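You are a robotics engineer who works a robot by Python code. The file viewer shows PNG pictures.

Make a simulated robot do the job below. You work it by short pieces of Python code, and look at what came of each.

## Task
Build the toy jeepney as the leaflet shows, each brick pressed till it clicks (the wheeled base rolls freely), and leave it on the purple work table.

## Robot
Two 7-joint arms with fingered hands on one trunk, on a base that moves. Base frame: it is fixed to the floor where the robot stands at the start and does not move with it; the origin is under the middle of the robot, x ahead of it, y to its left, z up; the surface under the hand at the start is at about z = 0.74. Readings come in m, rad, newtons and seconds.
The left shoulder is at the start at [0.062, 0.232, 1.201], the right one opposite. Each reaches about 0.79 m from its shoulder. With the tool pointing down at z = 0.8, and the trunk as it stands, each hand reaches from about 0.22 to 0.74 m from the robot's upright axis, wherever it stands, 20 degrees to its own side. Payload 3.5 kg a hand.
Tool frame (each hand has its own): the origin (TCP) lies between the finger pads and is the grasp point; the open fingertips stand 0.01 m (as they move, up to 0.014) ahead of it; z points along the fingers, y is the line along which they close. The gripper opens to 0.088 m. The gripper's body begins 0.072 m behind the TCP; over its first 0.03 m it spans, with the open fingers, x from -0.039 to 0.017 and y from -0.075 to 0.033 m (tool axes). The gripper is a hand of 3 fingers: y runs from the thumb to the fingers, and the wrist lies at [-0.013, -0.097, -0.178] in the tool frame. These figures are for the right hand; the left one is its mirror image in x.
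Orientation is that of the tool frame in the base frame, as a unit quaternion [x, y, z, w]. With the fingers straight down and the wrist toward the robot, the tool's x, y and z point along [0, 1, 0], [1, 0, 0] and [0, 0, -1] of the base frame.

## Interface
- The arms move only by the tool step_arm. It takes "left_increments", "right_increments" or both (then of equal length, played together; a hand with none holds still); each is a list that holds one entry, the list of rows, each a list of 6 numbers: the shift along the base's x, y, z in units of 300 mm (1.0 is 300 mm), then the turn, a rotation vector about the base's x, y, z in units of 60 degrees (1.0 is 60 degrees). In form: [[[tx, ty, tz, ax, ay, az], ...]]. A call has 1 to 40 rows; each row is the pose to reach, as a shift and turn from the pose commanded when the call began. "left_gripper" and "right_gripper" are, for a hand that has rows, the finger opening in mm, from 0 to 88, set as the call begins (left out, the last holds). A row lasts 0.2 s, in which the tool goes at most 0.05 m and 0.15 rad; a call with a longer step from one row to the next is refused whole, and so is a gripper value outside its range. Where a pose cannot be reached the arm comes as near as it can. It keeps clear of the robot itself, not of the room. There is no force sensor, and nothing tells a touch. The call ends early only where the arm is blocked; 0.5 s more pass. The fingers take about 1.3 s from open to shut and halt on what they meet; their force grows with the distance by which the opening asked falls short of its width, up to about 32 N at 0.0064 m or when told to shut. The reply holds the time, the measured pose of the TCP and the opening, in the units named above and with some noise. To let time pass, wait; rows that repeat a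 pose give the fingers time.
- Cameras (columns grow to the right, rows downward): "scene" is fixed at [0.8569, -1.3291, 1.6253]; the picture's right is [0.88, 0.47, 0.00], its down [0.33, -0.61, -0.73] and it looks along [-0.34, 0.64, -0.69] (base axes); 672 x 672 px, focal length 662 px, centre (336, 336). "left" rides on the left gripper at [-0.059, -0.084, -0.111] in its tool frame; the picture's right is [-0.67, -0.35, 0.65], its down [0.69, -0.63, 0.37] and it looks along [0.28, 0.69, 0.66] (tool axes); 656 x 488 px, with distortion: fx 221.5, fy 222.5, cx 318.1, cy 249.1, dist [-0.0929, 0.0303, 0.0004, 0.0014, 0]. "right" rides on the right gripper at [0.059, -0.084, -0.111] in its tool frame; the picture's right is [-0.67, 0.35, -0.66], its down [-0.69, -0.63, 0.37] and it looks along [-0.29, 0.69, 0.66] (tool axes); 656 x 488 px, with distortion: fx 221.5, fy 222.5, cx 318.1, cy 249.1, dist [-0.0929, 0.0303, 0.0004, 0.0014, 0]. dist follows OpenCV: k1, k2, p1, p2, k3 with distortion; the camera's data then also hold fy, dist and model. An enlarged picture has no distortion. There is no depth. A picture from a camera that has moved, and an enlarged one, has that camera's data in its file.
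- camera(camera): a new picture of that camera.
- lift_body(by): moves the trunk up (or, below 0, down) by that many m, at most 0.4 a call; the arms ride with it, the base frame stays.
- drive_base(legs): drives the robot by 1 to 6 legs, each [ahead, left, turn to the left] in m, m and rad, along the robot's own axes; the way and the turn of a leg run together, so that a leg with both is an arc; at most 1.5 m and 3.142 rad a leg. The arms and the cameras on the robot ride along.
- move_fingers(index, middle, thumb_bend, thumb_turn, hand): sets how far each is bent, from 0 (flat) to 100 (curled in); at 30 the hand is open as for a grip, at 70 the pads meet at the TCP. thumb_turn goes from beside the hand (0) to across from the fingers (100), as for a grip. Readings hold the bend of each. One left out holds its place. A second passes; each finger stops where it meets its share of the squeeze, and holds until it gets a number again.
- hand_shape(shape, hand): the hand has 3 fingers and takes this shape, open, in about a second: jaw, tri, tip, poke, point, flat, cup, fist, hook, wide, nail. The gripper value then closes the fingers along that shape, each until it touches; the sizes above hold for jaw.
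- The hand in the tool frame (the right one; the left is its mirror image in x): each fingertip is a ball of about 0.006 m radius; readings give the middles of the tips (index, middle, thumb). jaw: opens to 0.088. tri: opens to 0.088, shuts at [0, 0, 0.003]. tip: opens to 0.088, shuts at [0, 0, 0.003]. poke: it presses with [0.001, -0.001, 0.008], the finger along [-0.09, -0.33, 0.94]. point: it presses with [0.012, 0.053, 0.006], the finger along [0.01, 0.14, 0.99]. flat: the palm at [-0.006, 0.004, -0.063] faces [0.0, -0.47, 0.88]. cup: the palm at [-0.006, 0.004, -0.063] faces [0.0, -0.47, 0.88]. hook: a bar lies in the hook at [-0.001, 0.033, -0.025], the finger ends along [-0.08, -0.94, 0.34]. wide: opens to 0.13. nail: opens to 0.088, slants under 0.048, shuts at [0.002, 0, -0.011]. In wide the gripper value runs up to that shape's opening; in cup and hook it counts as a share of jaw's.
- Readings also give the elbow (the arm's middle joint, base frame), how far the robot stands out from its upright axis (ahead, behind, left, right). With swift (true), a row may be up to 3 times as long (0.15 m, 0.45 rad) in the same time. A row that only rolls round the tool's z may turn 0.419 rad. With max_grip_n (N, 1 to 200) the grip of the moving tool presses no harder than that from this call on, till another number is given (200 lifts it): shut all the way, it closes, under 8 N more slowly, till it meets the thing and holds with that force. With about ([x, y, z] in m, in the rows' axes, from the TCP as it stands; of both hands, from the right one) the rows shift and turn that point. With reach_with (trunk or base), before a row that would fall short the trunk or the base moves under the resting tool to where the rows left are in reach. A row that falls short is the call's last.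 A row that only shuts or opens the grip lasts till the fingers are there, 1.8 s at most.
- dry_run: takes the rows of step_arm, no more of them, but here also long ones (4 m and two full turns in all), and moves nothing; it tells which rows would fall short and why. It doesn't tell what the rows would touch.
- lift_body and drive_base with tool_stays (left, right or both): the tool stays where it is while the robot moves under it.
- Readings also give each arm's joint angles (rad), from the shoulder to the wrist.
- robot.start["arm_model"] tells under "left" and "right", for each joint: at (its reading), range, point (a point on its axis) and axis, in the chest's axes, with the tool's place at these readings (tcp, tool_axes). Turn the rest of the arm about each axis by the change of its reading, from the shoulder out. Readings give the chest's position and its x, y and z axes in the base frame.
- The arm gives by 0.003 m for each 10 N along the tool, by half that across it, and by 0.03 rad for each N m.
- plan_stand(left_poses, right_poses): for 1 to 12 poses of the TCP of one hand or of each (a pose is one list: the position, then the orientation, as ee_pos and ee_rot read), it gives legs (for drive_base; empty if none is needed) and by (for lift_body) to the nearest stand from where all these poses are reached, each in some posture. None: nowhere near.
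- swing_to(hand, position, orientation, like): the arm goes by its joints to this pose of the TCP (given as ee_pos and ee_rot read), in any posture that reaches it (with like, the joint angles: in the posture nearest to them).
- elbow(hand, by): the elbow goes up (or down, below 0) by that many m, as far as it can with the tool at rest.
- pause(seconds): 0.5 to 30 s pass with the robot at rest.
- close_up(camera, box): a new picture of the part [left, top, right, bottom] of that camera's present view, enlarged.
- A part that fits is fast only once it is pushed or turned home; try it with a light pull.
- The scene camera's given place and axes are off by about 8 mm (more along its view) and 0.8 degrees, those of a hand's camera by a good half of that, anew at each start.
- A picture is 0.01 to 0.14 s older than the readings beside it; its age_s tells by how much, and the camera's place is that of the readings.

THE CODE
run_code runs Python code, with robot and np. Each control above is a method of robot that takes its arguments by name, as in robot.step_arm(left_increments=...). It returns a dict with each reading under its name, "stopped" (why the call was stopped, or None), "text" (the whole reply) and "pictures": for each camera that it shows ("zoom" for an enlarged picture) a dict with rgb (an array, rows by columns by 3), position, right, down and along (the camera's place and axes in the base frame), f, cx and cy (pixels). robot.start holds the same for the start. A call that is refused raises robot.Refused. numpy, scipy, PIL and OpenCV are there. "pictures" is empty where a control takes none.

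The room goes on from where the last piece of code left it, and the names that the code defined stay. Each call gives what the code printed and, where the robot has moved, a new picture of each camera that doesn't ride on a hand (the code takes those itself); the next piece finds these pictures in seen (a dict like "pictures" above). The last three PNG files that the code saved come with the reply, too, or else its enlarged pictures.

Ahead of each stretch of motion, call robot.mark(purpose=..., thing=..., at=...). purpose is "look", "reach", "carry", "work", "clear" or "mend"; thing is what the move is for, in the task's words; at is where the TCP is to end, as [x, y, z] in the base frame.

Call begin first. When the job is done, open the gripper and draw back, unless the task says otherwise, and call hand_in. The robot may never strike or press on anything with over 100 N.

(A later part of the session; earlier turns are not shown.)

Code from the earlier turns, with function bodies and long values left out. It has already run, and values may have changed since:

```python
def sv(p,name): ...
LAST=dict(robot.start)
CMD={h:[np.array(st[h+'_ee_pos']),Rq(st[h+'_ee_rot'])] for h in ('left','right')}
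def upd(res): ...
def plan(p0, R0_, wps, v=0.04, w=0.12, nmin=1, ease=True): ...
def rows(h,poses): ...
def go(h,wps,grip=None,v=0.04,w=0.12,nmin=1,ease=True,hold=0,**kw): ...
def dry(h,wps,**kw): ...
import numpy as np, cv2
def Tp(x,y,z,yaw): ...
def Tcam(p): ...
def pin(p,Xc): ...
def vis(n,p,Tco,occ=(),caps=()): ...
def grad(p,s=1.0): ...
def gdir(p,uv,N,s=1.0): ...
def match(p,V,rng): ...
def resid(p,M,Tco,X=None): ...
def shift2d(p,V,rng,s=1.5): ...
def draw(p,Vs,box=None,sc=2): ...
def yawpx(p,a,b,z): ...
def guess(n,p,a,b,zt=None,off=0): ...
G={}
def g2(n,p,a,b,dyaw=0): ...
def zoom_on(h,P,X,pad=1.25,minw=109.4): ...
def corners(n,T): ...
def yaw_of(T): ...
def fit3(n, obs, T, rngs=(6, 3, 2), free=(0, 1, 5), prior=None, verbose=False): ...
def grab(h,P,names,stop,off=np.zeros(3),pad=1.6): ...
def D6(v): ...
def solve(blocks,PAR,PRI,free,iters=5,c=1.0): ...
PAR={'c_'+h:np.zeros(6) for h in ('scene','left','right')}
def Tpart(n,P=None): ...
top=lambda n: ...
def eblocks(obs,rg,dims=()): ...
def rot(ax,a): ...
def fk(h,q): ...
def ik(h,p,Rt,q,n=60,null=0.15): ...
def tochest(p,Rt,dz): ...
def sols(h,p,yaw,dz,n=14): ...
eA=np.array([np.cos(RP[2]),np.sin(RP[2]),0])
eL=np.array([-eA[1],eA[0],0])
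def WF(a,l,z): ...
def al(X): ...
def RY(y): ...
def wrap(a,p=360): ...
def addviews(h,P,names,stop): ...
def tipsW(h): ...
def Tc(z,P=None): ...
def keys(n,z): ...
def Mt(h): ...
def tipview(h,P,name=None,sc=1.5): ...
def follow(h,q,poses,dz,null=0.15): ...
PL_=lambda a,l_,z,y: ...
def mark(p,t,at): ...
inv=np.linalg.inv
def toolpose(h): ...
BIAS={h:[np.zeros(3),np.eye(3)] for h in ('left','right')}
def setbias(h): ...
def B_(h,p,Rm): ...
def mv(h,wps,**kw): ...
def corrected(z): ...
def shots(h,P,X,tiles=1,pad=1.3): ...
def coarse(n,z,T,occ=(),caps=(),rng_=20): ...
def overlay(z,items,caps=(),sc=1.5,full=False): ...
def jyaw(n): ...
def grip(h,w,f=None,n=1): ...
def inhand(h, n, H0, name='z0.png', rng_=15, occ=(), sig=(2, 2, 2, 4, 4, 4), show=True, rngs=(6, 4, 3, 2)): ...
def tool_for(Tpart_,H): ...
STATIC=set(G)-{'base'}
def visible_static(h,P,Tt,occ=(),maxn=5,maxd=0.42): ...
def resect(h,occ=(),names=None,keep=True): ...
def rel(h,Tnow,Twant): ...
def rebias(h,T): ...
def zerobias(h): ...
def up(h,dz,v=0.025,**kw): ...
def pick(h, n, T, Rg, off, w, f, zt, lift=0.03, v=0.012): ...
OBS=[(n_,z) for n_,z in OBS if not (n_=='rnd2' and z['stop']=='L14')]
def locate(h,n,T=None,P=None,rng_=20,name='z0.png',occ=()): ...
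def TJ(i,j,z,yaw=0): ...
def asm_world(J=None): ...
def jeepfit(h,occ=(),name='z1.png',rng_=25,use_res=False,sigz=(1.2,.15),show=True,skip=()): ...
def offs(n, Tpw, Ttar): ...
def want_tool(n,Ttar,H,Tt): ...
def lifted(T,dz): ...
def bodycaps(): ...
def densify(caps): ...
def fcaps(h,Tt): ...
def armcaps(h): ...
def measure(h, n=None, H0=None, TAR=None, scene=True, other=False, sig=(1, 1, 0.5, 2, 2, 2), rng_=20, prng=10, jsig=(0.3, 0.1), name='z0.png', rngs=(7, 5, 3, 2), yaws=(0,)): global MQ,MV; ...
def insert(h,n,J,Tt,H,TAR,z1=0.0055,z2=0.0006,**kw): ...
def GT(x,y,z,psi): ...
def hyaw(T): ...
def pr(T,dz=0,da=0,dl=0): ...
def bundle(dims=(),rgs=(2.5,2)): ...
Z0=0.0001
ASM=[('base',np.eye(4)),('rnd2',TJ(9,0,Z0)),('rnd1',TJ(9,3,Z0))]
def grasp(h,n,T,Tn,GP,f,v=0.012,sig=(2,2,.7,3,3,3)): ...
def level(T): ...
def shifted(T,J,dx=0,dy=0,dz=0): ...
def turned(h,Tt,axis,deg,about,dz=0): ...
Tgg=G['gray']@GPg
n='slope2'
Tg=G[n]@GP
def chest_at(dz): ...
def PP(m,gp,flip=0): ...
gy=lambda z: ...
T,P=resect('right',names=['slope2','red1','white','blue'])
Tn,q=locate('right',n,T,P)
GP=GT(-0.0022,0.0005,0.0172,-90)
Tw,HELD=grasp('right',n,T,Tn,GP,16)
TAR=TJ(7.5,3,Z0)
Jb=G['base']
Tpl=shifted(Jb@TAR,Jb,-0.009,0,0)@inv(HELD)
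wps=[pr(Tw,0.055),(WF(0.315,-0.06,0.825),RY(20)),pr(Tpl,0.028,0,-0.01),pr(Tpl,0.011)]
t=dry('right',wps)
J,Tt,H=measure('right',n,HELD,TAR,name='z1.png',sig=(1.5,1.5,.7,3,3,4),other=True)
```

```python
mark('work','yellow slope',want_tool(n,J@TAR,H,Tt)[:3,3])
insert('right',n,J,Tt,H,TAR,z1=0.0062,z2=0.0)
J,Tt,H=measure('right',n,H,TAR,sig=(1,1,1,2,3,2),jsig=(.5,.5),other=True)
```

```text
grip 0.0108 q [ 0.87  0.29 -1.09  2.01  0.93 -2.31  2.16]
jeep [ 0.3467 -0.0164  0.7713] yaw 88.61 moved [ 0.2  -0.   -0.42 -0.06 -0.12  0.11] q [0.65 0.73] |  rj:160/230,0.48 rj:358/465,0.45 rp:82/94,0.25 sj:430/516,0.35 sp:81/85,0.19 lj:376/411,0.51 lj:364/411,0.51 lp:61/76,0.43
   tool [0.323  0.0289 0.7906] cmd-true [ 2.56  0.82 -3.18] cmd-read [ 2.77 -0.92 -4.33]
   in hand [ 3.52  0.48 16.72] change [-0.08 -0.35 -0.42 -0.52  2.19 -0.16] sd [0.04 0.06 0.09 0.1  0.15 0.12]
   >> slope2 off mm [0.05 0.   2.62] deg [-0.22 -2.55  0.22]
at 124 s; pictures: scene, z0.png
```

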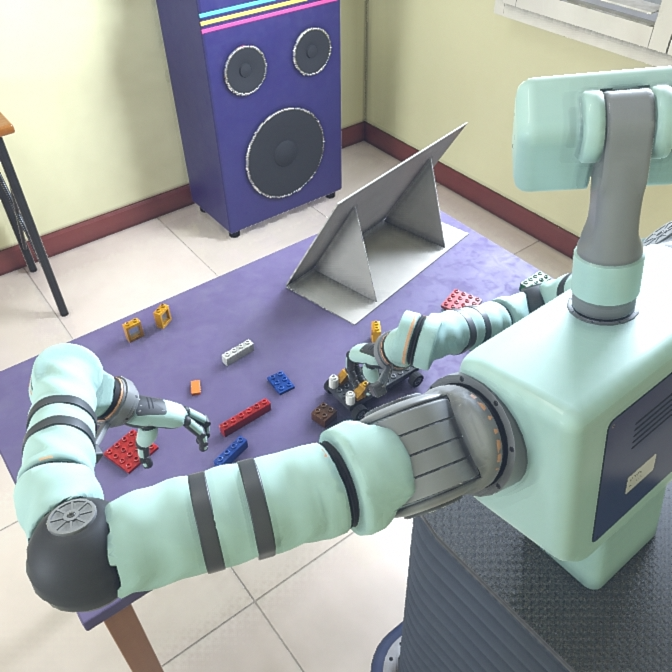

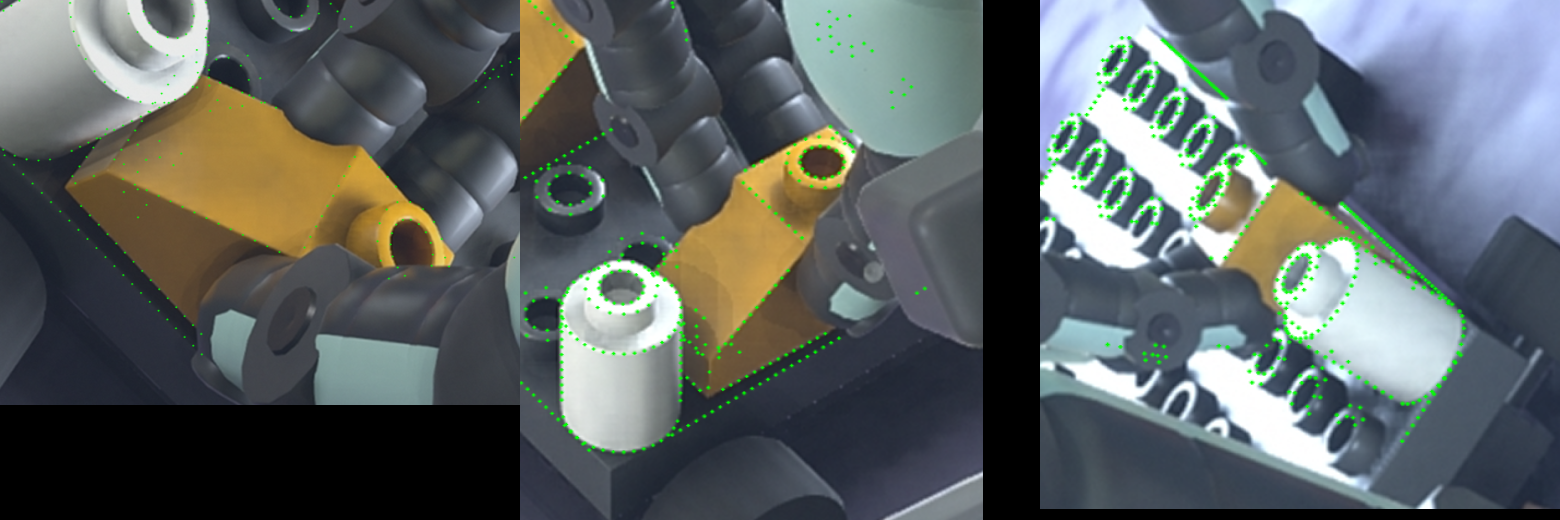

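```python
go('right',[turned('right',Tt,J[:3,1],4,Tt[:3,3]-[0,0,0.003],-0.0052)],v=0.0014,w=0.03,ease=False)
J,Tt,H=measure('right',n,H,TAR,sig=(1,1,2,2,4,2),jsig=(.7,1),other=True)
```

```text
right at [ 0.5164 -0.636   0.7877] err mm [ 1.8 -0.2  5.4] deg [-0.42  0.17  0.14] grip 0.011
jeep [ 0.3468 -0.0163  0.7711] yaw 88.45 moved [ 0.09  0.06 -0.57  0.   -0.13 -0.17] q [0.64 0.78] |  rj:141/210,0.43 rj:351/442,0.48 rp:75/81,0.26 sj:373/452,0.41 sp:73/87,0.22 lj:408/474,0.60 lj:405/474,0.54 lp:63/82,0.42
   tool [0.3231 0.0299 0.7875] cmd-true [ 2.46  0.04 -5.24] cmd-read [ 1.72  0.47 -5.44]
   in hand [ 3.69  0.78 16.19] change [-0.18  0.33 -0.5   0.2   2.14 -0.28] sd [0.04 0.06 0.09 0.1  0.18 0.14]
   >> slope2 off mm [-0.02 -0.07 -0.1 ] deg [ 0.28 -0.69  0.59]
at 125 s; pictures: scene, z0.png
```

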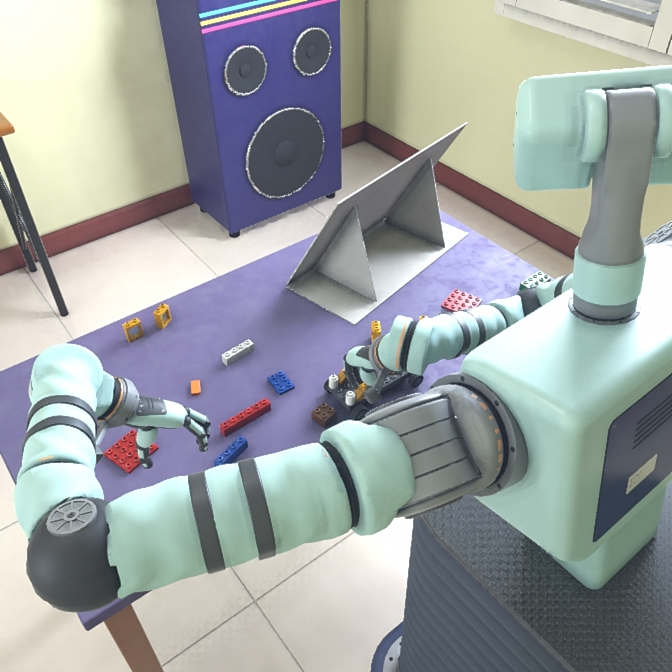

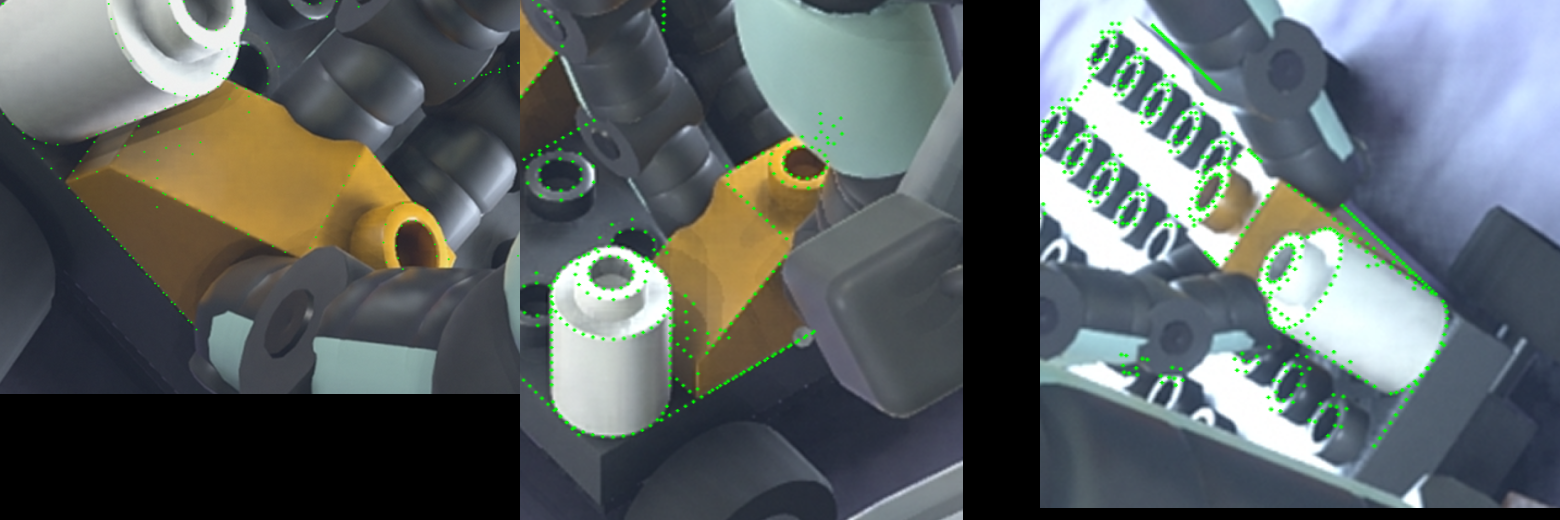

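```python
go('right',[turned('right',Tt,J[:3,1],-2,Tt[:3,3]-[0,0,0.003],0.0072)],v=0.0035,w=0.03,ease=False)
J,Tt,H=measure('right',n,H,TAR,sig=(1,1,2,2,4,2),jsig=(2,3),rngs=(7,5,4,3,2,2))
```

```text
right at [ 0.5162 -0.6374  0.7906] err mm [ 1.5 -1.7  1.1] deg [-0.21  0.05  0.  ] grip 0.0104
jeep [ 0.3476 -0.0164  0.7719] yaw 90.06 moved [ 0.87 -0.06  0.23 -0.09  1.23  1.61] q [0.66 0.77] |  rj:150/220,0.43 rj:352/448,0.42 rp:76/84,0.25 sj:379/458,0.35 sp:72/76,0.15
   tool [0.323  0.0291 0.79  ] cmd-true [ 2.52  0.75 -0.57] cmd-read [ 2.09 -1.   -1.14]
   in hand [ 3.42  0.15 17.21] change [ 0.1  -0.45  1.    0.99 -2.16 -1.36] sd [0.05 0.07 0.11 0.11 0.18 0.14]
   >> slope2 off mm [0.01 0.14 0.21] deg [ 0.04 -0.23  0.1 ]
at 126 s; pictures: scene, z0.png
```

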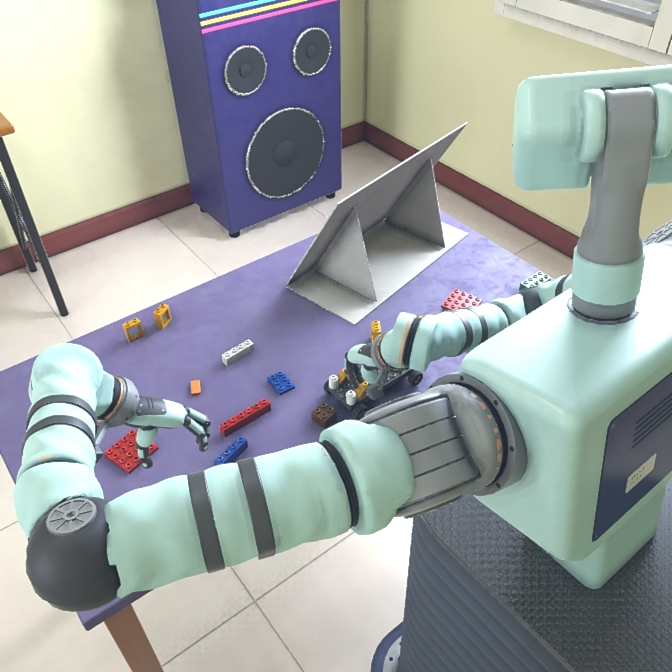

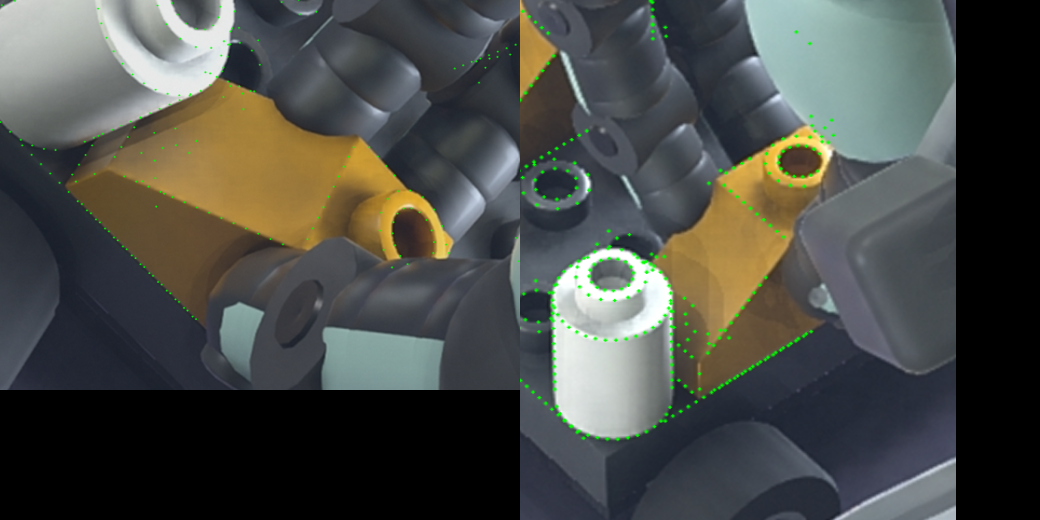

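```python
up('right',-0.0012,v=0.003,ease=False)
ASM.append((n,TAR))
mark('clear','yellow slope',Tt[:3,3]+[0,0,0.035])
grip('right',26); up('right',0.036)
G['red2']=G['red2']@Tp(0,0,0,np.pi); PAR['p_red2'][2]+=180
OBS=[(m,z) for m,z in OBS]
GPr=GT(0.002,0.0005,0.0175,-90); Tgr=G['red2']@GPr; print(hyaw(Tgr))
mark('reach','red 1x6 brick',Tgr[:3,3])
mv('right',[(WF(0.32,-0.15,0.835),RY(0)),pr(Tgr,0.06,0,0.02),pr(Tgr,0.03)],grip=30,v=0.035)
n='gray'; BIAS['left']=[eA*0.001,np.eye(3)]
mark('reach','gray 2x3 brick',Tgg[:3,3])
mv('left',[pr(Tgg,0.03)],v=0.03)
T,P=resect('left',asm_world()); sv(P,'l.png')
Tn,q=locate('left',n,T,P)
```

```text
right at [ 0.5164 -0.6356  0.7907] err mm [1.7 0.1 2.4] deg [ 0.02 -0.08  0.09] grip 0.0104
grip 0.0256 tips [[0.0063, 0.0175, 0.0036], [-0.009, 0.0191, 0.0031], [0.0006, -0.0207, 0.0031]] bend [59.0, 58.0, 60.0, 100.0] t 128.1
right at [ 0.5157 -0.6354  0.8275] err mm [1.  0.3 3.2] deg [-0.11  0.11  0.  ] grip 0.0256
-6.0629331794643235
right at [ 0.6563 -0.3541  0.7873] err mm [2.2 1.5 0.8] deg [-0.16  0.04  0.23] grip 0.0299
   true [ 0.305  -0.2845  0.7878] miss mm [ 0.  -1.1  0.3] [-0.32 -0.04  0.29] elbow [ 0.03 -0.51  0.99] q [ 0.2  1.2 -0.5  2.4  0.8 -1.5  1.6]
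left at [ 0.379  -0.9425  0.7894] err mm [2.4 0.8 2.2] deg [ 0.11 -0.04  0.02] grip 0.0649
   true [0.3295 0.3663 0.7893] miss mm [-0.6 -0.6  2.1] [ 0.05 -0.09 -0.09] elbow [0.1  0.52 1.07] q [ 0.7  1.4 -0.8  1.6  2.5 -1.5 -1.3]
resect [] res [] sd [1.   1.   1.   0.12 0.12 0.12]
   true [0.3295 0.3663 0.7893] | cam-true [0. 0. 0.] | read-true [-0.3 -1.   0.1] | cmd-true [ 1.6  0.6 -2.1] rot [0. 0. 0.]
gray at [0.3316 0.3659 0.74  ] yaw -103.37 moved mm [-0.2  0.4] 0.03 fit [3.44e+02 2.90e-01 9.40e-01]
at 133 s; pictures: scene, l.png, z0.png
```

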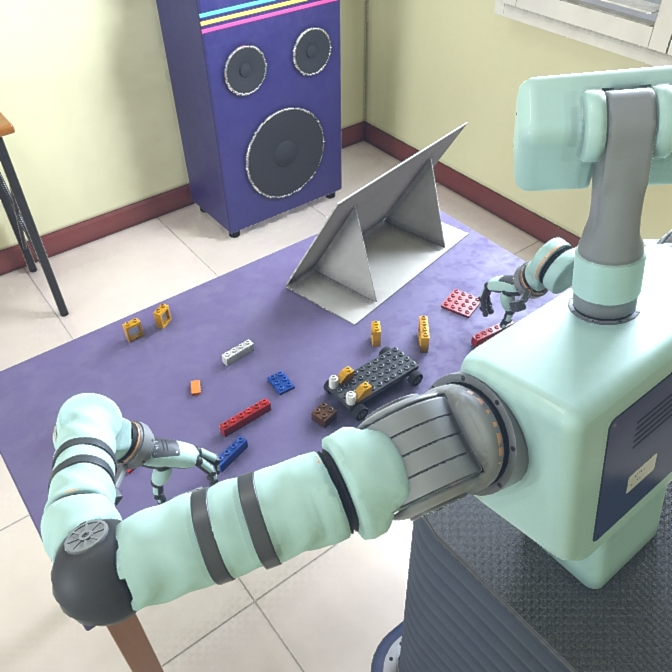

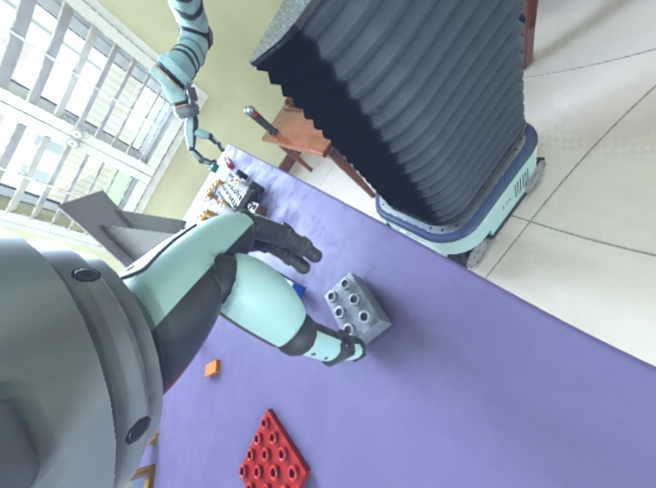

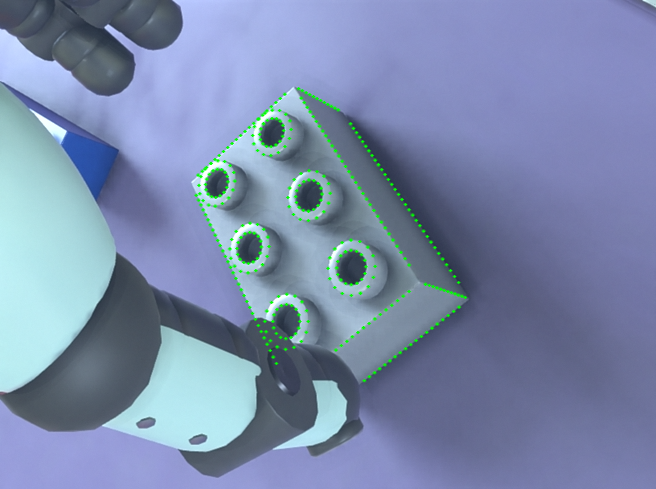

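```python
def look(h,n,occ=None):
    Tt,P=toolpose(h); occ=asm_world() if occ is None else occ
    names=[m for m in visible_static(h,P,Tt,occ,maxn=4) if m!=n]
    Tn,q=locate(h,n,Tt,P); d=np.linalg.norm(Tn[:3,3]-G[n][:3,3])
    if d<0.004 and q[2]>0.4 and n in STATIC: names=[n]+names
    T,P=resect(h,occ,names=names) if names else (Tt,P)
    Tn,q=locate(h,n,T,P); assert q[1]<0.65 and q[2]>0.6,q
    return T,Tn
T,Tn=look('left',n)
GPg=GT(-0.0005,-0.0012,0.0172,0)
Tw,HELD=grasp('left',n,T,Tn,GPg,28)
TAR=TJ(8,1.5,Z0,180); Jb=G['base']; Tpl=Jb@TAR@inv(HELD)
assert 0.038<LAST['left_grip_width']<0.052
mark('carry','gray 2x3 brick',Tpl[:3,3])
wps=[pr(Tw,0.04),(WF(0.335,0.22,0.83),RY(-98)),pr(Tpl,0.045,0,0.02),pr(Tpl,0.029)]
t=dry('left',wps+[pr(Tpl)]); print(t); assert 'every' in t
mv('left',wps,v=0.035)
J,Tt,H=measure('left',n,HELD,TAR,name='z1.png',sig=(1.5,1.5,.7,3,3,4))
```

```text
gray at [0.3316 0.3659 0.74  ] yaw -103.38 moved mm [-0.2  0.4] 0.02 fit [3.42e+02 2.80e-01 9.40e-01]
resect ['gray'] res [0.22] sd [0.26 0.21 0.21 0.08 0.08 0.06]
   true [0.3295 0.3662 0.7897] | cam-true [-0.1  0.1 -0.4] | read-true [-0.4 -0.9 -0.3] | cmd-true [ 1.5  0.7 -2.5] rot [-0.01 -0.01  0.02]
gray at [0.3317 0.3655 0.74  ] yaw -103.39 moved mm [-0.  0.] 0.01 fit [3.42e+02 2.20e-01 9.70e-01]
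left at [ 0.377  -0.9432  0.7577] err mm [ 1.4 -0.3  3. ] deg [ 0.15 -0.13 -0.06] grip 0.0649
grip 0.0412 tips [[-0.0051, 0.0242, 0.0042], [0.0078, 0.0259, 0.0032], [0.0009, -0.0293, 0.0027]] bend [52.0, 52.0, 50.0, 100.0] t 135.9
gray in hand: change mm/deg [ 0.21 -1.   -0.39  0.18  0.14 -1.  ] sd [0.06 0.1  0.12 0.14 0.11 0.07] fit 273 0.37 0.88
every row is in reach
left at [ 0.4946 -0.6355  0.8211] err mm [3.4 0.2 3.5] deg [ 0.18 -0.1  -0.3 ] grip 0.0343
   true [0.3443 0.037  0.8188] miss mm [-1.9 -2.1  1.2] [ 0.08 -0.28 -0.16] elbow [0.24 0.4  1.01] q [ 1.1  0.8 -1.1  1.9  1.8 -1.1 -0.1]
jeep [ 0.3473 -0.0162  0.7717] yaw 89.95 moved [-0.35  0.18 -0.05 -0.01  0.02 -0.1 ] q [0.8  0.87] |  lj:421/460,0.40 lj:621/663,0.36 lj:506/540,0.34 lp:267/282,0.28 sj:807/871,0.19 sp:289/320,0.21
   tool [0.3452 0.0374 0.8203] cmd-true [ 1.96  1.7  -2.65] cmd-read [ 3.09  1.53 -3.48]
   in hand [ 1.37 -0.7  16.7 ] change [ 0.1  -0.11 -0.11  0.38 -1.03  0.01] sd [0.06 0.09 0.11 0.11 0.1  0.07]
   >> gray off mm [ 1.8  -0.86 31.82] deg [-1.24  0.16 -0.22]
at 139 s; pictures: scene, z0.png, z1.png
```

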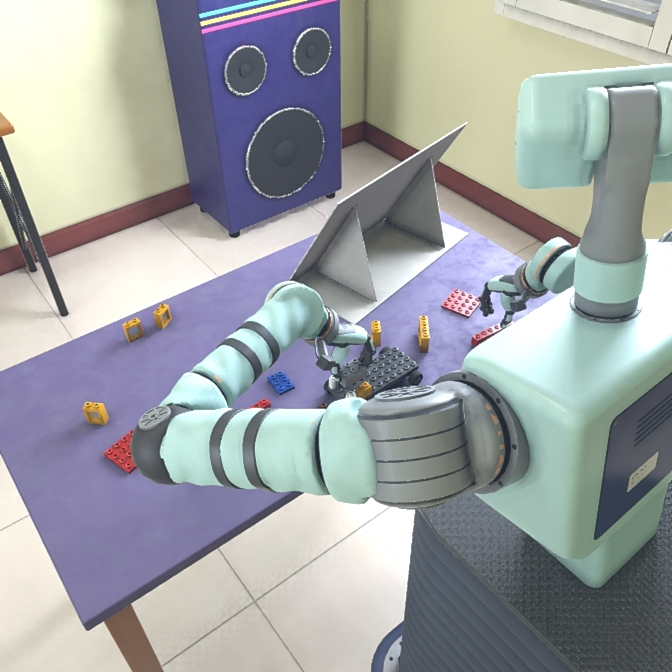

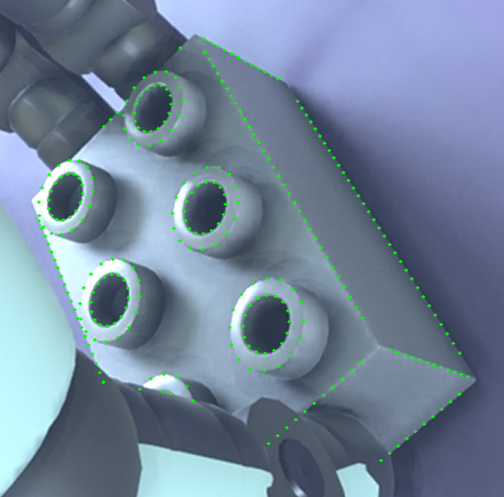

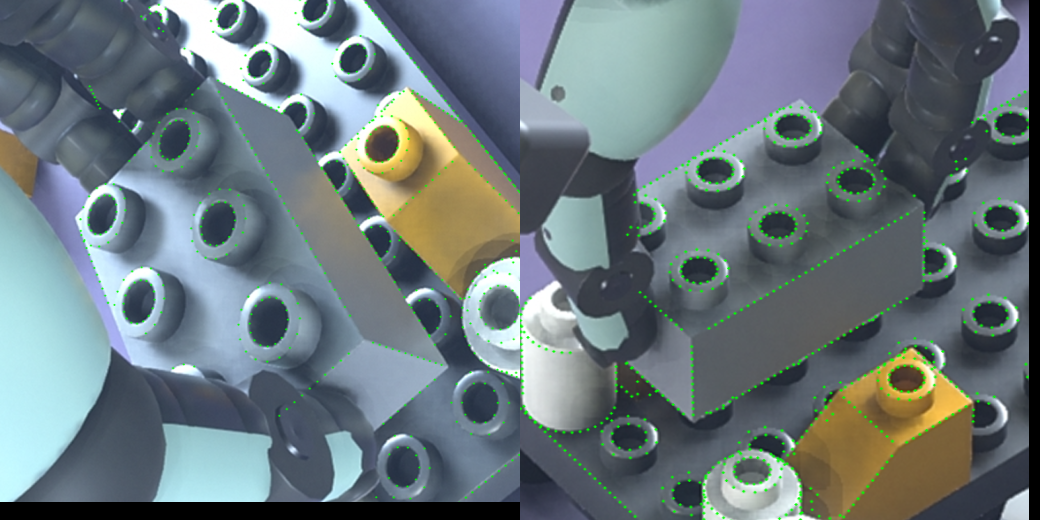

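```python
go('left',[rel('left',Tt,want_tool(n,lifted(J@TAR,0.026),H,Tt)),rel('left',Tt,want_tool(n,lifted(J@TAR,0.0212),H,Tt))],v=0.004,w=0.03,ease=False)
J,Tt,H=measure('left',n,H,TAR,name='z1.png',sig=(1,1,.7,2,2,2))
```

```text
left at [ 0.4926 -0.6368  0.8102] err mm [2.6 0.4 3.2] deg [-0.24 -0.16 -0.16] grip 0.0343
jeep [ 0.3474 -0.0163  0.7717] yaw 89.97 moved [ 0.11 -0.08 -0.02 -0.01 -0.04  0.01] q [0.75 0.87] |  lj:430/495,0.48 lj:593/676,0.32 lj:449/505,0.34 lp:277/293,0.33 sj:794/869,0.23 sp:291/320,0.26
   tool [0.3451 0.0405 0.8093] cmd-true [ 2.54  0.53 -2.35] cmd-read [ 2.25  1.38 -3.23]
   in hand [ 1.42 -0.62 16.78] change [ 0.05  0.07  0.08 -0.07  0.03  0.05] sd [0.06 0.09 0.11 0.11 0.1  0.07]
   >> gray off mm [-1.27 -0.61 20.8 ] deg [-0.04  0.26  0.07]
at 141 s; pictures: scene, z1.png
```

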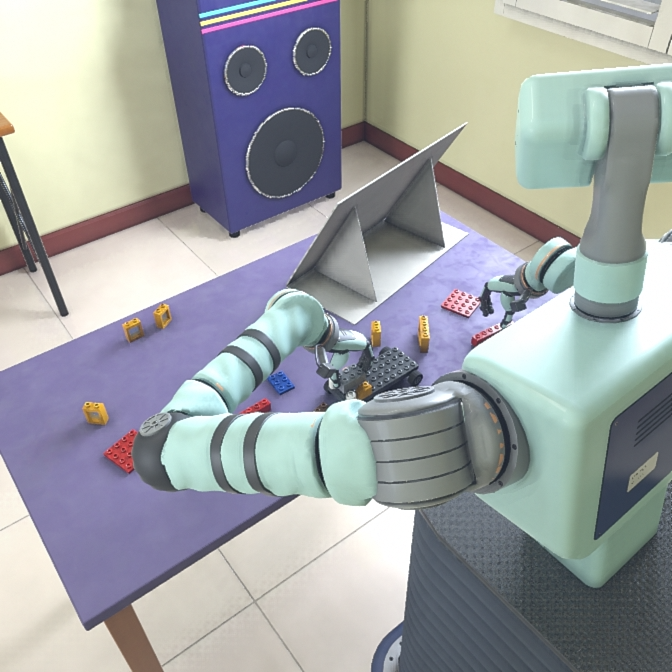

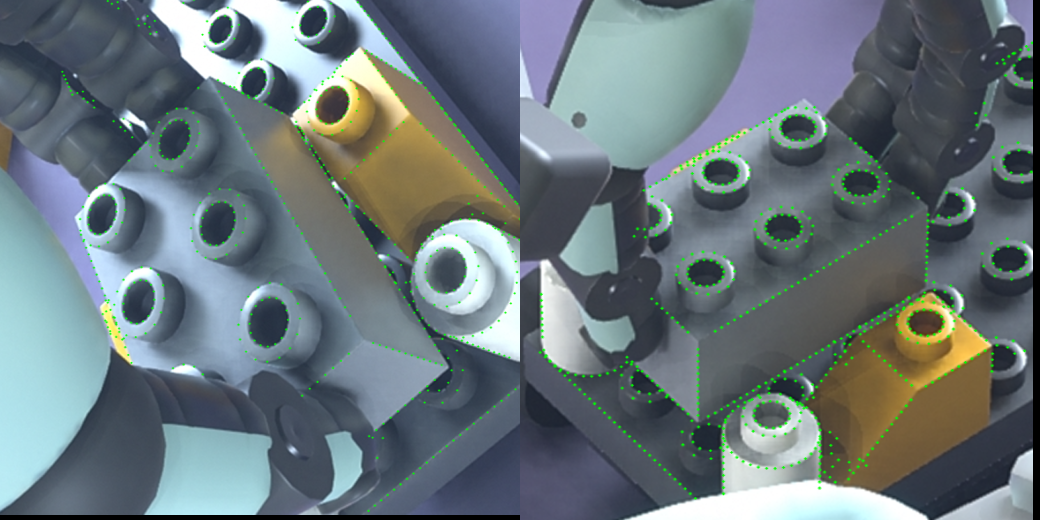

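```python
mark('work','gray 2x3 brick',want_tool(n,J@TAR,H,Tt)[:3,3])
insert('left',n,J,Tt,H,TAR,z1=0.0205,z2=0.016)
J,Tt,H=measure('left',n,H,TAR,name='z1.png',sig=(1,1,1,3,3,2))
```

```text
grip 0.0344 q [ 1.08  0.83 -1.08  1.9   1.7  -1.1  -0.16]
jeep [ 0.3474 -0.0165  0.7717] yaw 89.97 moved [ 0.01 -0.15 -0.05 -0.02 -0.02  0.01] q [0.75 0.82] |  lj:434/500,0.41 lj:606/696,0.30 lj:463/521,0.32 lp:277/303,0.33 sj:790/867,0.22 sp:296/322,0.23
   tool [0.3461 0.0402 0.8061] cmd-true [ 2.19 -0.43 -3.97] cmd-read [ 1.79  0.38 -4.13]
   in hand [ 2.2  -0.61 16.45] change [ 0.11  0.04 -0.31  0.16  4.   -0.08] sd [0.06 0.09 0.11 0.12 0.1  0.07]
   >> gray off mm [-1.1   1.25 18.  ] deg [4.46 0.13 0.21]
at 142 s; pictures: scene, z1.png
```

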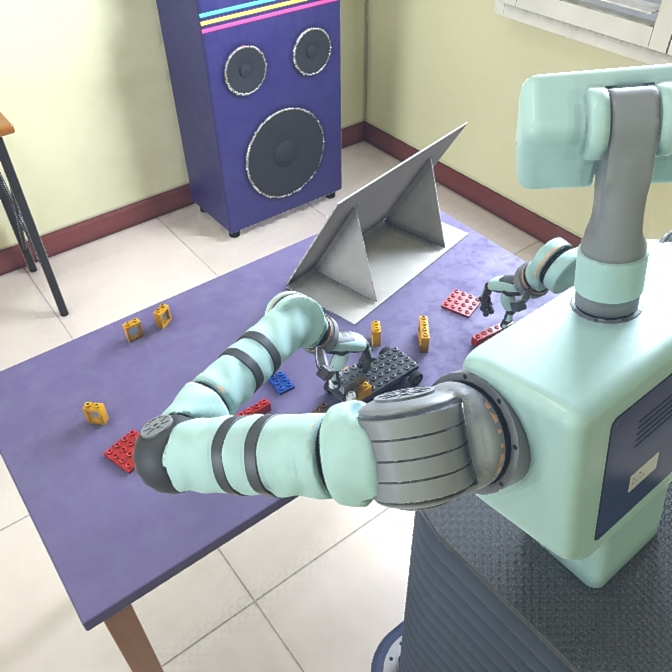

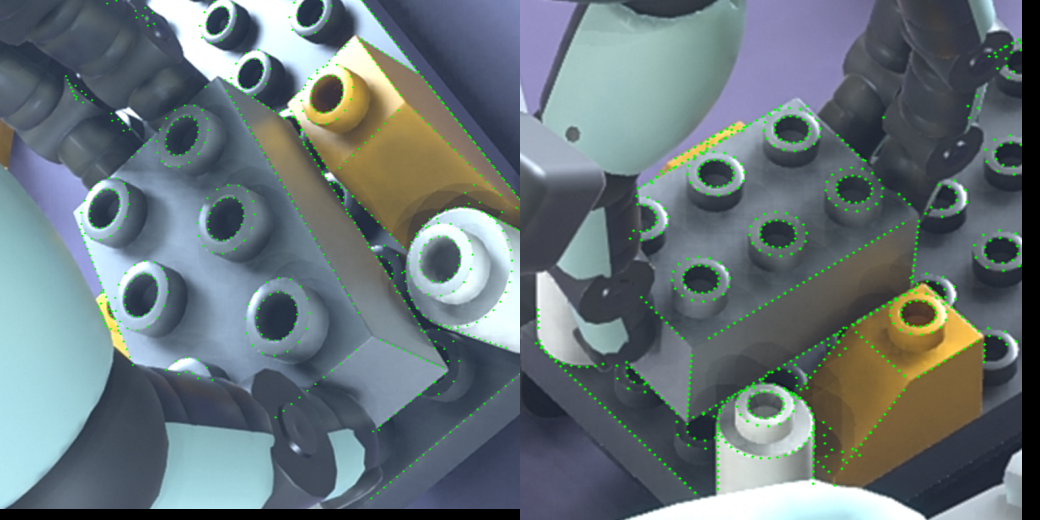

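```python
mark('mend','gray 2x3 brick',want_tool(n,J@TAR,H,Tt)[:3,3])
p0,R0_=CMD['left']
go('left',[(p0+J[:3,1]*0.0008+[0,0,0.0012]-J[:3,0]*0.0005,R0_),(p0+J[:3,1]*0.0014+[0,0,0.0010]-J[:3,0]*0.0007,R0_)],v=0.001,ease=False)
J,Tt,H=measure('left',n,H,TAR,name='z1.png',sig=(1,1,1,3,4,2))
```

```text
left at [ 0.4938 -0.6357  0.8055] err mm [2.3 0.1 2.3] deg [ 0.02  0.14 -0.09] grip 0.0344
jeep [ 0.3473 -0.0175  0.7717] yaw 89.95 moved [-0.09 -1.07 -0.03 -0.02 -0.02 -0.02] q [0.76 0.86] |  lj:433/489,0.44 lj:599/670,0.35 lj:429/482,0.33 lp:272/286,0.36 sj:780/841,0.21 sp:291/318,0.23
   tool [0.3458 0.0391 0.806 ] cmd-true [ 1.05 -0.03 -2.83] cmd-read [ 2.13  0.97 -2.33]
   in hand [ 2.34 -0.71 16.4 ] change [ 0.12 -0.1  -0.06  0.02  0.16  0.11] sd [0.06 0.09 0.11 0.12 0.1  0.07]
   >> gray off mm [-1.15  1.19 17.91] deg [4.6  0.12 0.1 ]
at 143 s; pictures: scene, z1.png
```

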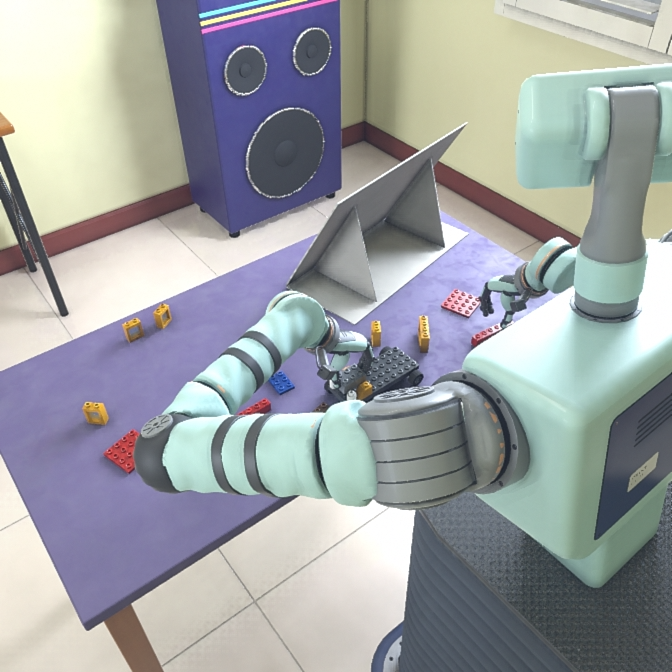

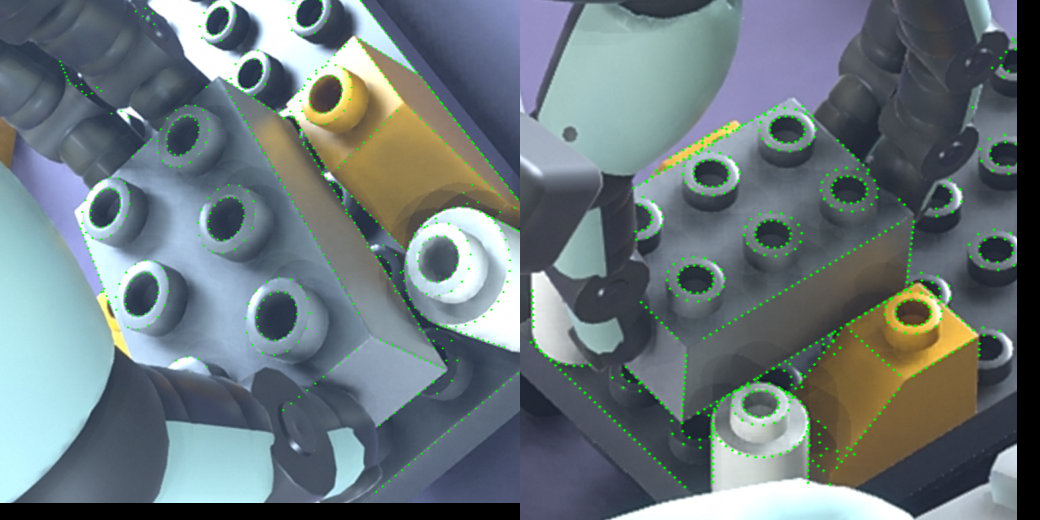

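```python
p0,R0_=CMD['left']
go('left',[(p0+J[:3,1]*0.0002+[0,0,0.0022],R0_)],v=0.0012,ease=False)
J,Tt,H=measure('left',n,H,TAR,name='z1.png',sig=(1,1,1,3,4,2))
```

```text
left at [ 0.4927 -0.6351  0.8069] err mm [1.1 0.7 1.5] deg [-0.09  0.16 -0.09] grip 0.0344
jeep [ 0.3472 -0.0184  0.7716] yaw 90.11 moved [-0.05 -0.85 -0.05 -0.01 -0.02  0.16] q [0.77 0.83] |  lj:426/478,0.39 lj:601/671,0.34 lj:445/493,0.33 lp:279/295,0.32 sj:805/886,0.20 sp:290/321,0.23
   tool [0.3459 0.0385 0.8071] cmd-true [ 0.8   0.57 -1.7 ] cmd-read [ 0.68  1.09 -1.53]
   in hand [ 1.11 -0.79 16.65] change [-0.71 -0.09  0.23 -0.02 -3.12  1.22] sd [0.06 0.09 0.11 0.11 0.1  0.07]
   >> gray off mm [-1.52  0.18 18.71] deg [ 1.32  0.12 -1.27]
at 144 s; pictures: scene, z1.png
```

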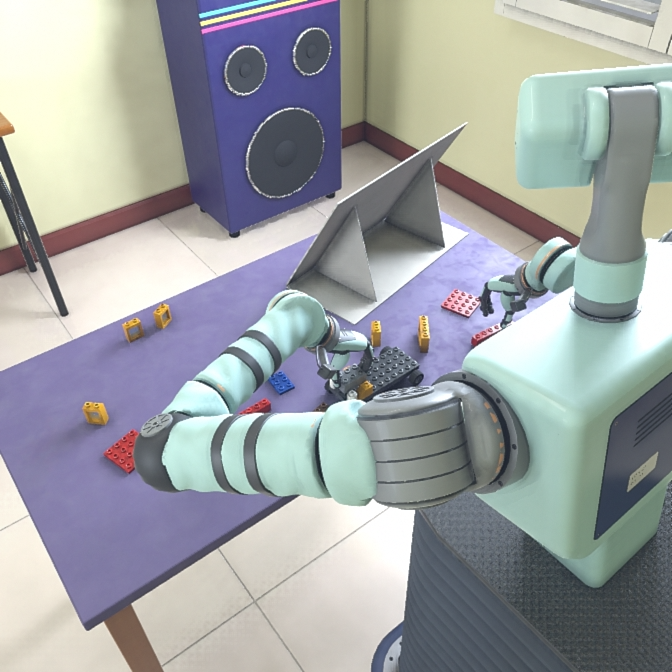

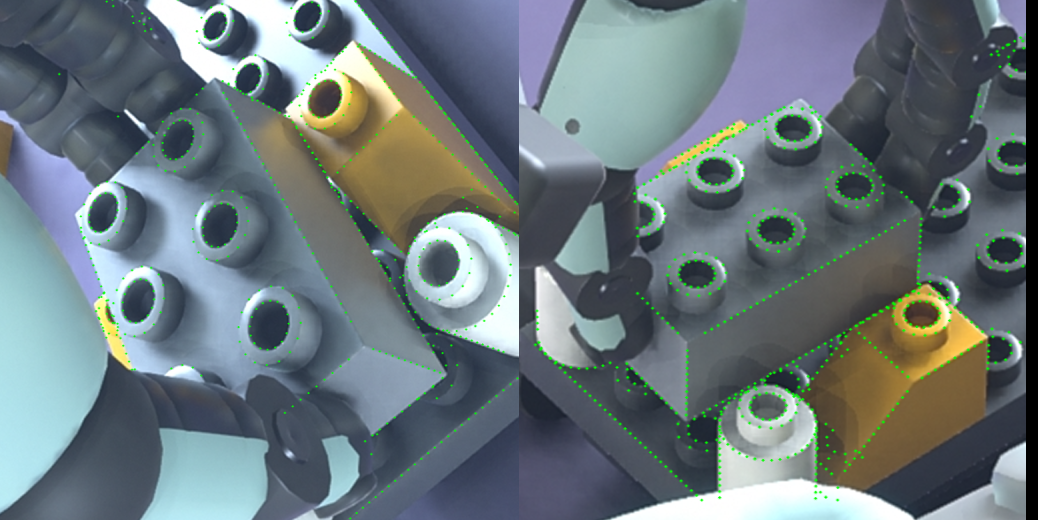

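```python
go('left',[turned('left',Tt,[0,0,1],0.5,Tt[:3,3],0.001)],v=0.001,ease=False)
J,Tt,H=measure('left',n,H,TAR,name='z1.png',sig=(1,1,1,3,4,2))
```

```text
left at [ 0.4938 -0.6357  0.8074] err mm [2.2 0.1 1. ] deg [-0.11  0.05 -0.  ] grip 0.0344
jeep [ 0.3468 -0.0181  0.7716] yaw 90.44 moved [-0.41  0.24 -0.14 -0.01 -0.04  0.34] q [0.77 0.86] |  lj:427/470,0.34 lj:590/654,0.31 lj:437/475,0.34 lp:267/285,0.29 sj:810/880,0.23 sp:289/317,0.27
   tool [0.3453 0.0389 0.8081] cmd-true [ 1.35  0.2  -1.73] cmd-read [ 1.93  0.97 -1.03]
   in hand [ 0.82 -0.68 16.81] change [-0.07  0.08  0.17 -0.14 -1.3   0.14] sd [0.06 0.09 0.11 0.11 0.1  0.07]
   >> gray off mm [-1.57  0.1  19.66] deg [ 0.05  0.06 -1.26]
at 144 s; pictures: scene, z1.png
```

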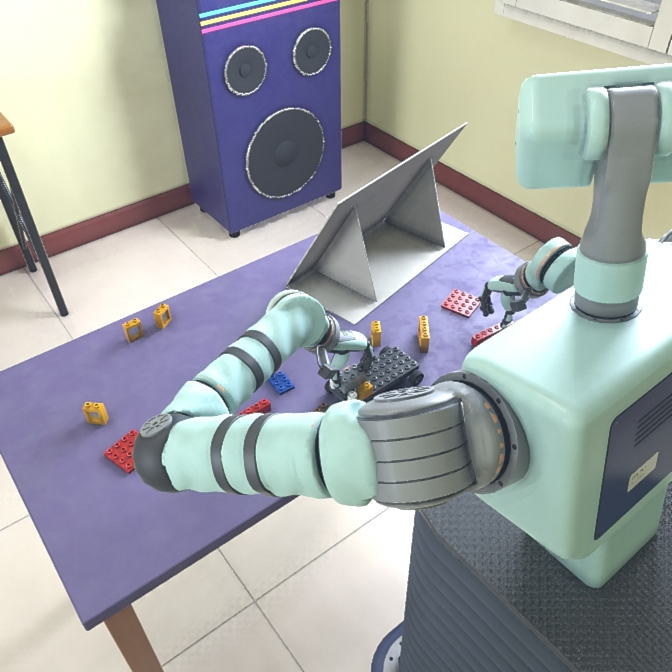

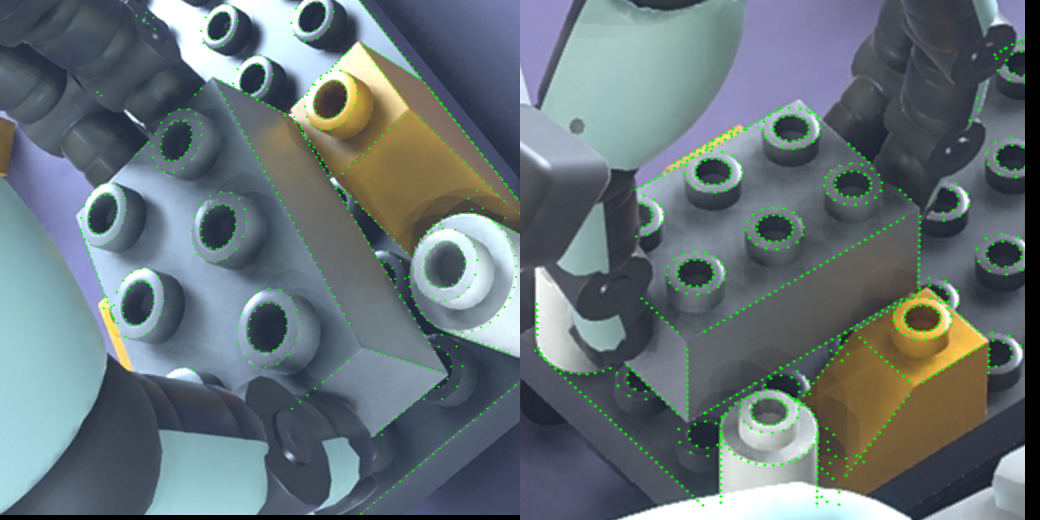

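```python
def pth(h,n,J,Tt,H,TAR,pts,**kw):
    # pts: offsets of the part from its place, in the place's axes: (x,y,z mm, rx,ry,rz deg, rows)
    ps=[]; cur=CMD[h]
    for p in pts:
        w=rel(h,Tt,want_tool(n,J@TAR@D6(p[:6]),H,Tt)); ps+=plan(*cur,[w],1,1,nmin=p[6],ease=False); cur=w
    res=upd(robot.step_arm(**{h+'_increments':[rows(h,ps)]},**kw)); CMD[h]=[cur[0].copy(),cur[1].copy()]
    print('grip',LAST[h+'_grip_width'],'q',np.round(LAST[h+'_joint angles'],2))
mark('work','gray 2x3 brick',want_tool(n,J@TAR,H,Tt)[:3,3])
pth('left',n,J,Tt,H,TAR,[(0,0.8,20.6,4,0,0,2),(0,0.8,18.8,4,0,0,2),(0,-0.9,18.8,4,0,0,3),(0,-0.6,16,1.5,0,0,2),(0,0,11,0,0,0,2)])
J,Tt,H=measure('left',n,H,TAR,name='z1.png',sig=(1,1,1,3,4,2))
```

```text
grip 0.0344 q [ 1.06  0.82 -1.09  1.9   1.66 -1.08 -0.12]
jeep [ 0.346  -0.0179  0.7716] yaw 91.18 moved [-0.87  0.28 -0.06  0.   -0.    0.74] q [0.78 0.83] |  lj:427/475,0.37 lj:588/663,0.33 lj:418/473,0.30 lp:246/269,0.33 sj:782/857,0.19 sp:258/285,0.19
   tool [0.3448 0.0375 0.7998] cmd-true [ 1.79 -0.04 -2.1 ] cmd-read [ 2.08  1.44 -2.79]
   in hand [-0.27 -0.81 16.75] change [-1.06 -0.14 -0.06 -0.05 -0.16 -2.05] sd [0.07 0.1  0.12 0.11 0.11 0.07]
   >> gray off mm [-1.000e-02  7.000e-02  1.131e+01] deg [-0.12 -0.36  1.26]
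at 147 s; pictures: scene, z1.png
```

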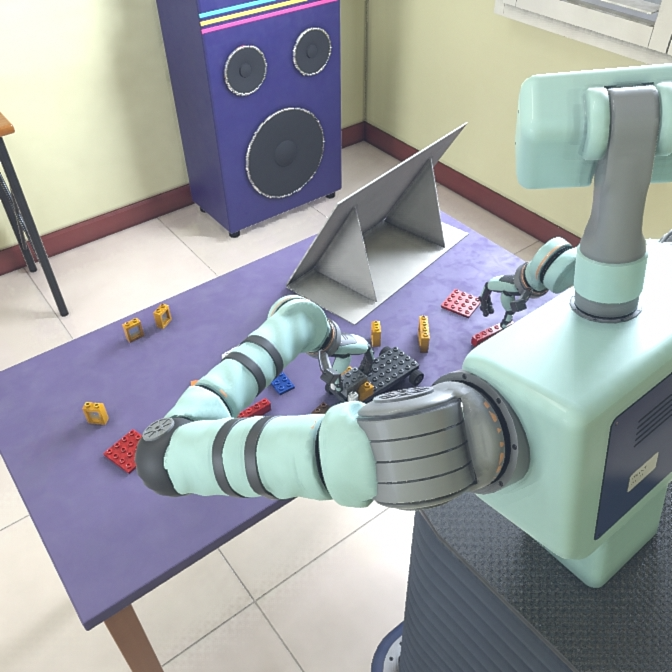

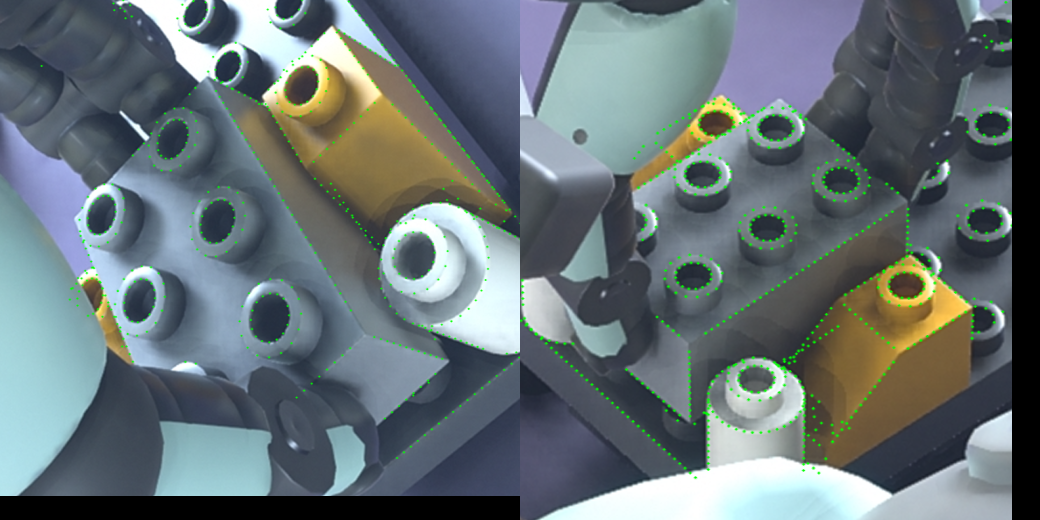

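```python
np.set_printoptions(suppress=True)
pth('left',n,J,Tt,H,TAR,[(0,0,6,0,0,0.2,3),(0,0,-0.5,0,0,0.2,4)])
J,Tt,H=measure('left',n,H,TAR,name='z1.png',sig=(1,1,1.5,3,3,2),jsig=(.6,.6))
```

```text
grip 0.0346 q [ 1.05  0.81 -1.1   1.88  1.66 -1.08 -0.16]
jeep [ 0.3463 -0.0181  0.7715] yaw 91.05 moved [ 0.36 -0.2  -0.18 -0.02  0.01 -0.13] q [0.79 0.85] |  lj:406/457,0.39 lj:583/659,0.28 lj:413/463,0.30 lp:231/248,0.32 sj:723/813,0.18 sp:257/278,0.15
   tool [0.3448 0.0371 0.7908] cmd-true [ 1.69  0.27 -4.91] cmd-read [ 1.89  1.51 -6.  ]
   in hand [ 0.17 -1.02 16.04] change [ 0.51 -0.21 -0.71 -0.   -0.43  0.1 ] sd [0.07 0.1  0.12 0.11 0.12 0.07]
   >> gray off mm [-0.09  0.09  3.18] deg [-0.21  0.04  0.1 ]
at 148 s; pictures: scene, z1.png
```

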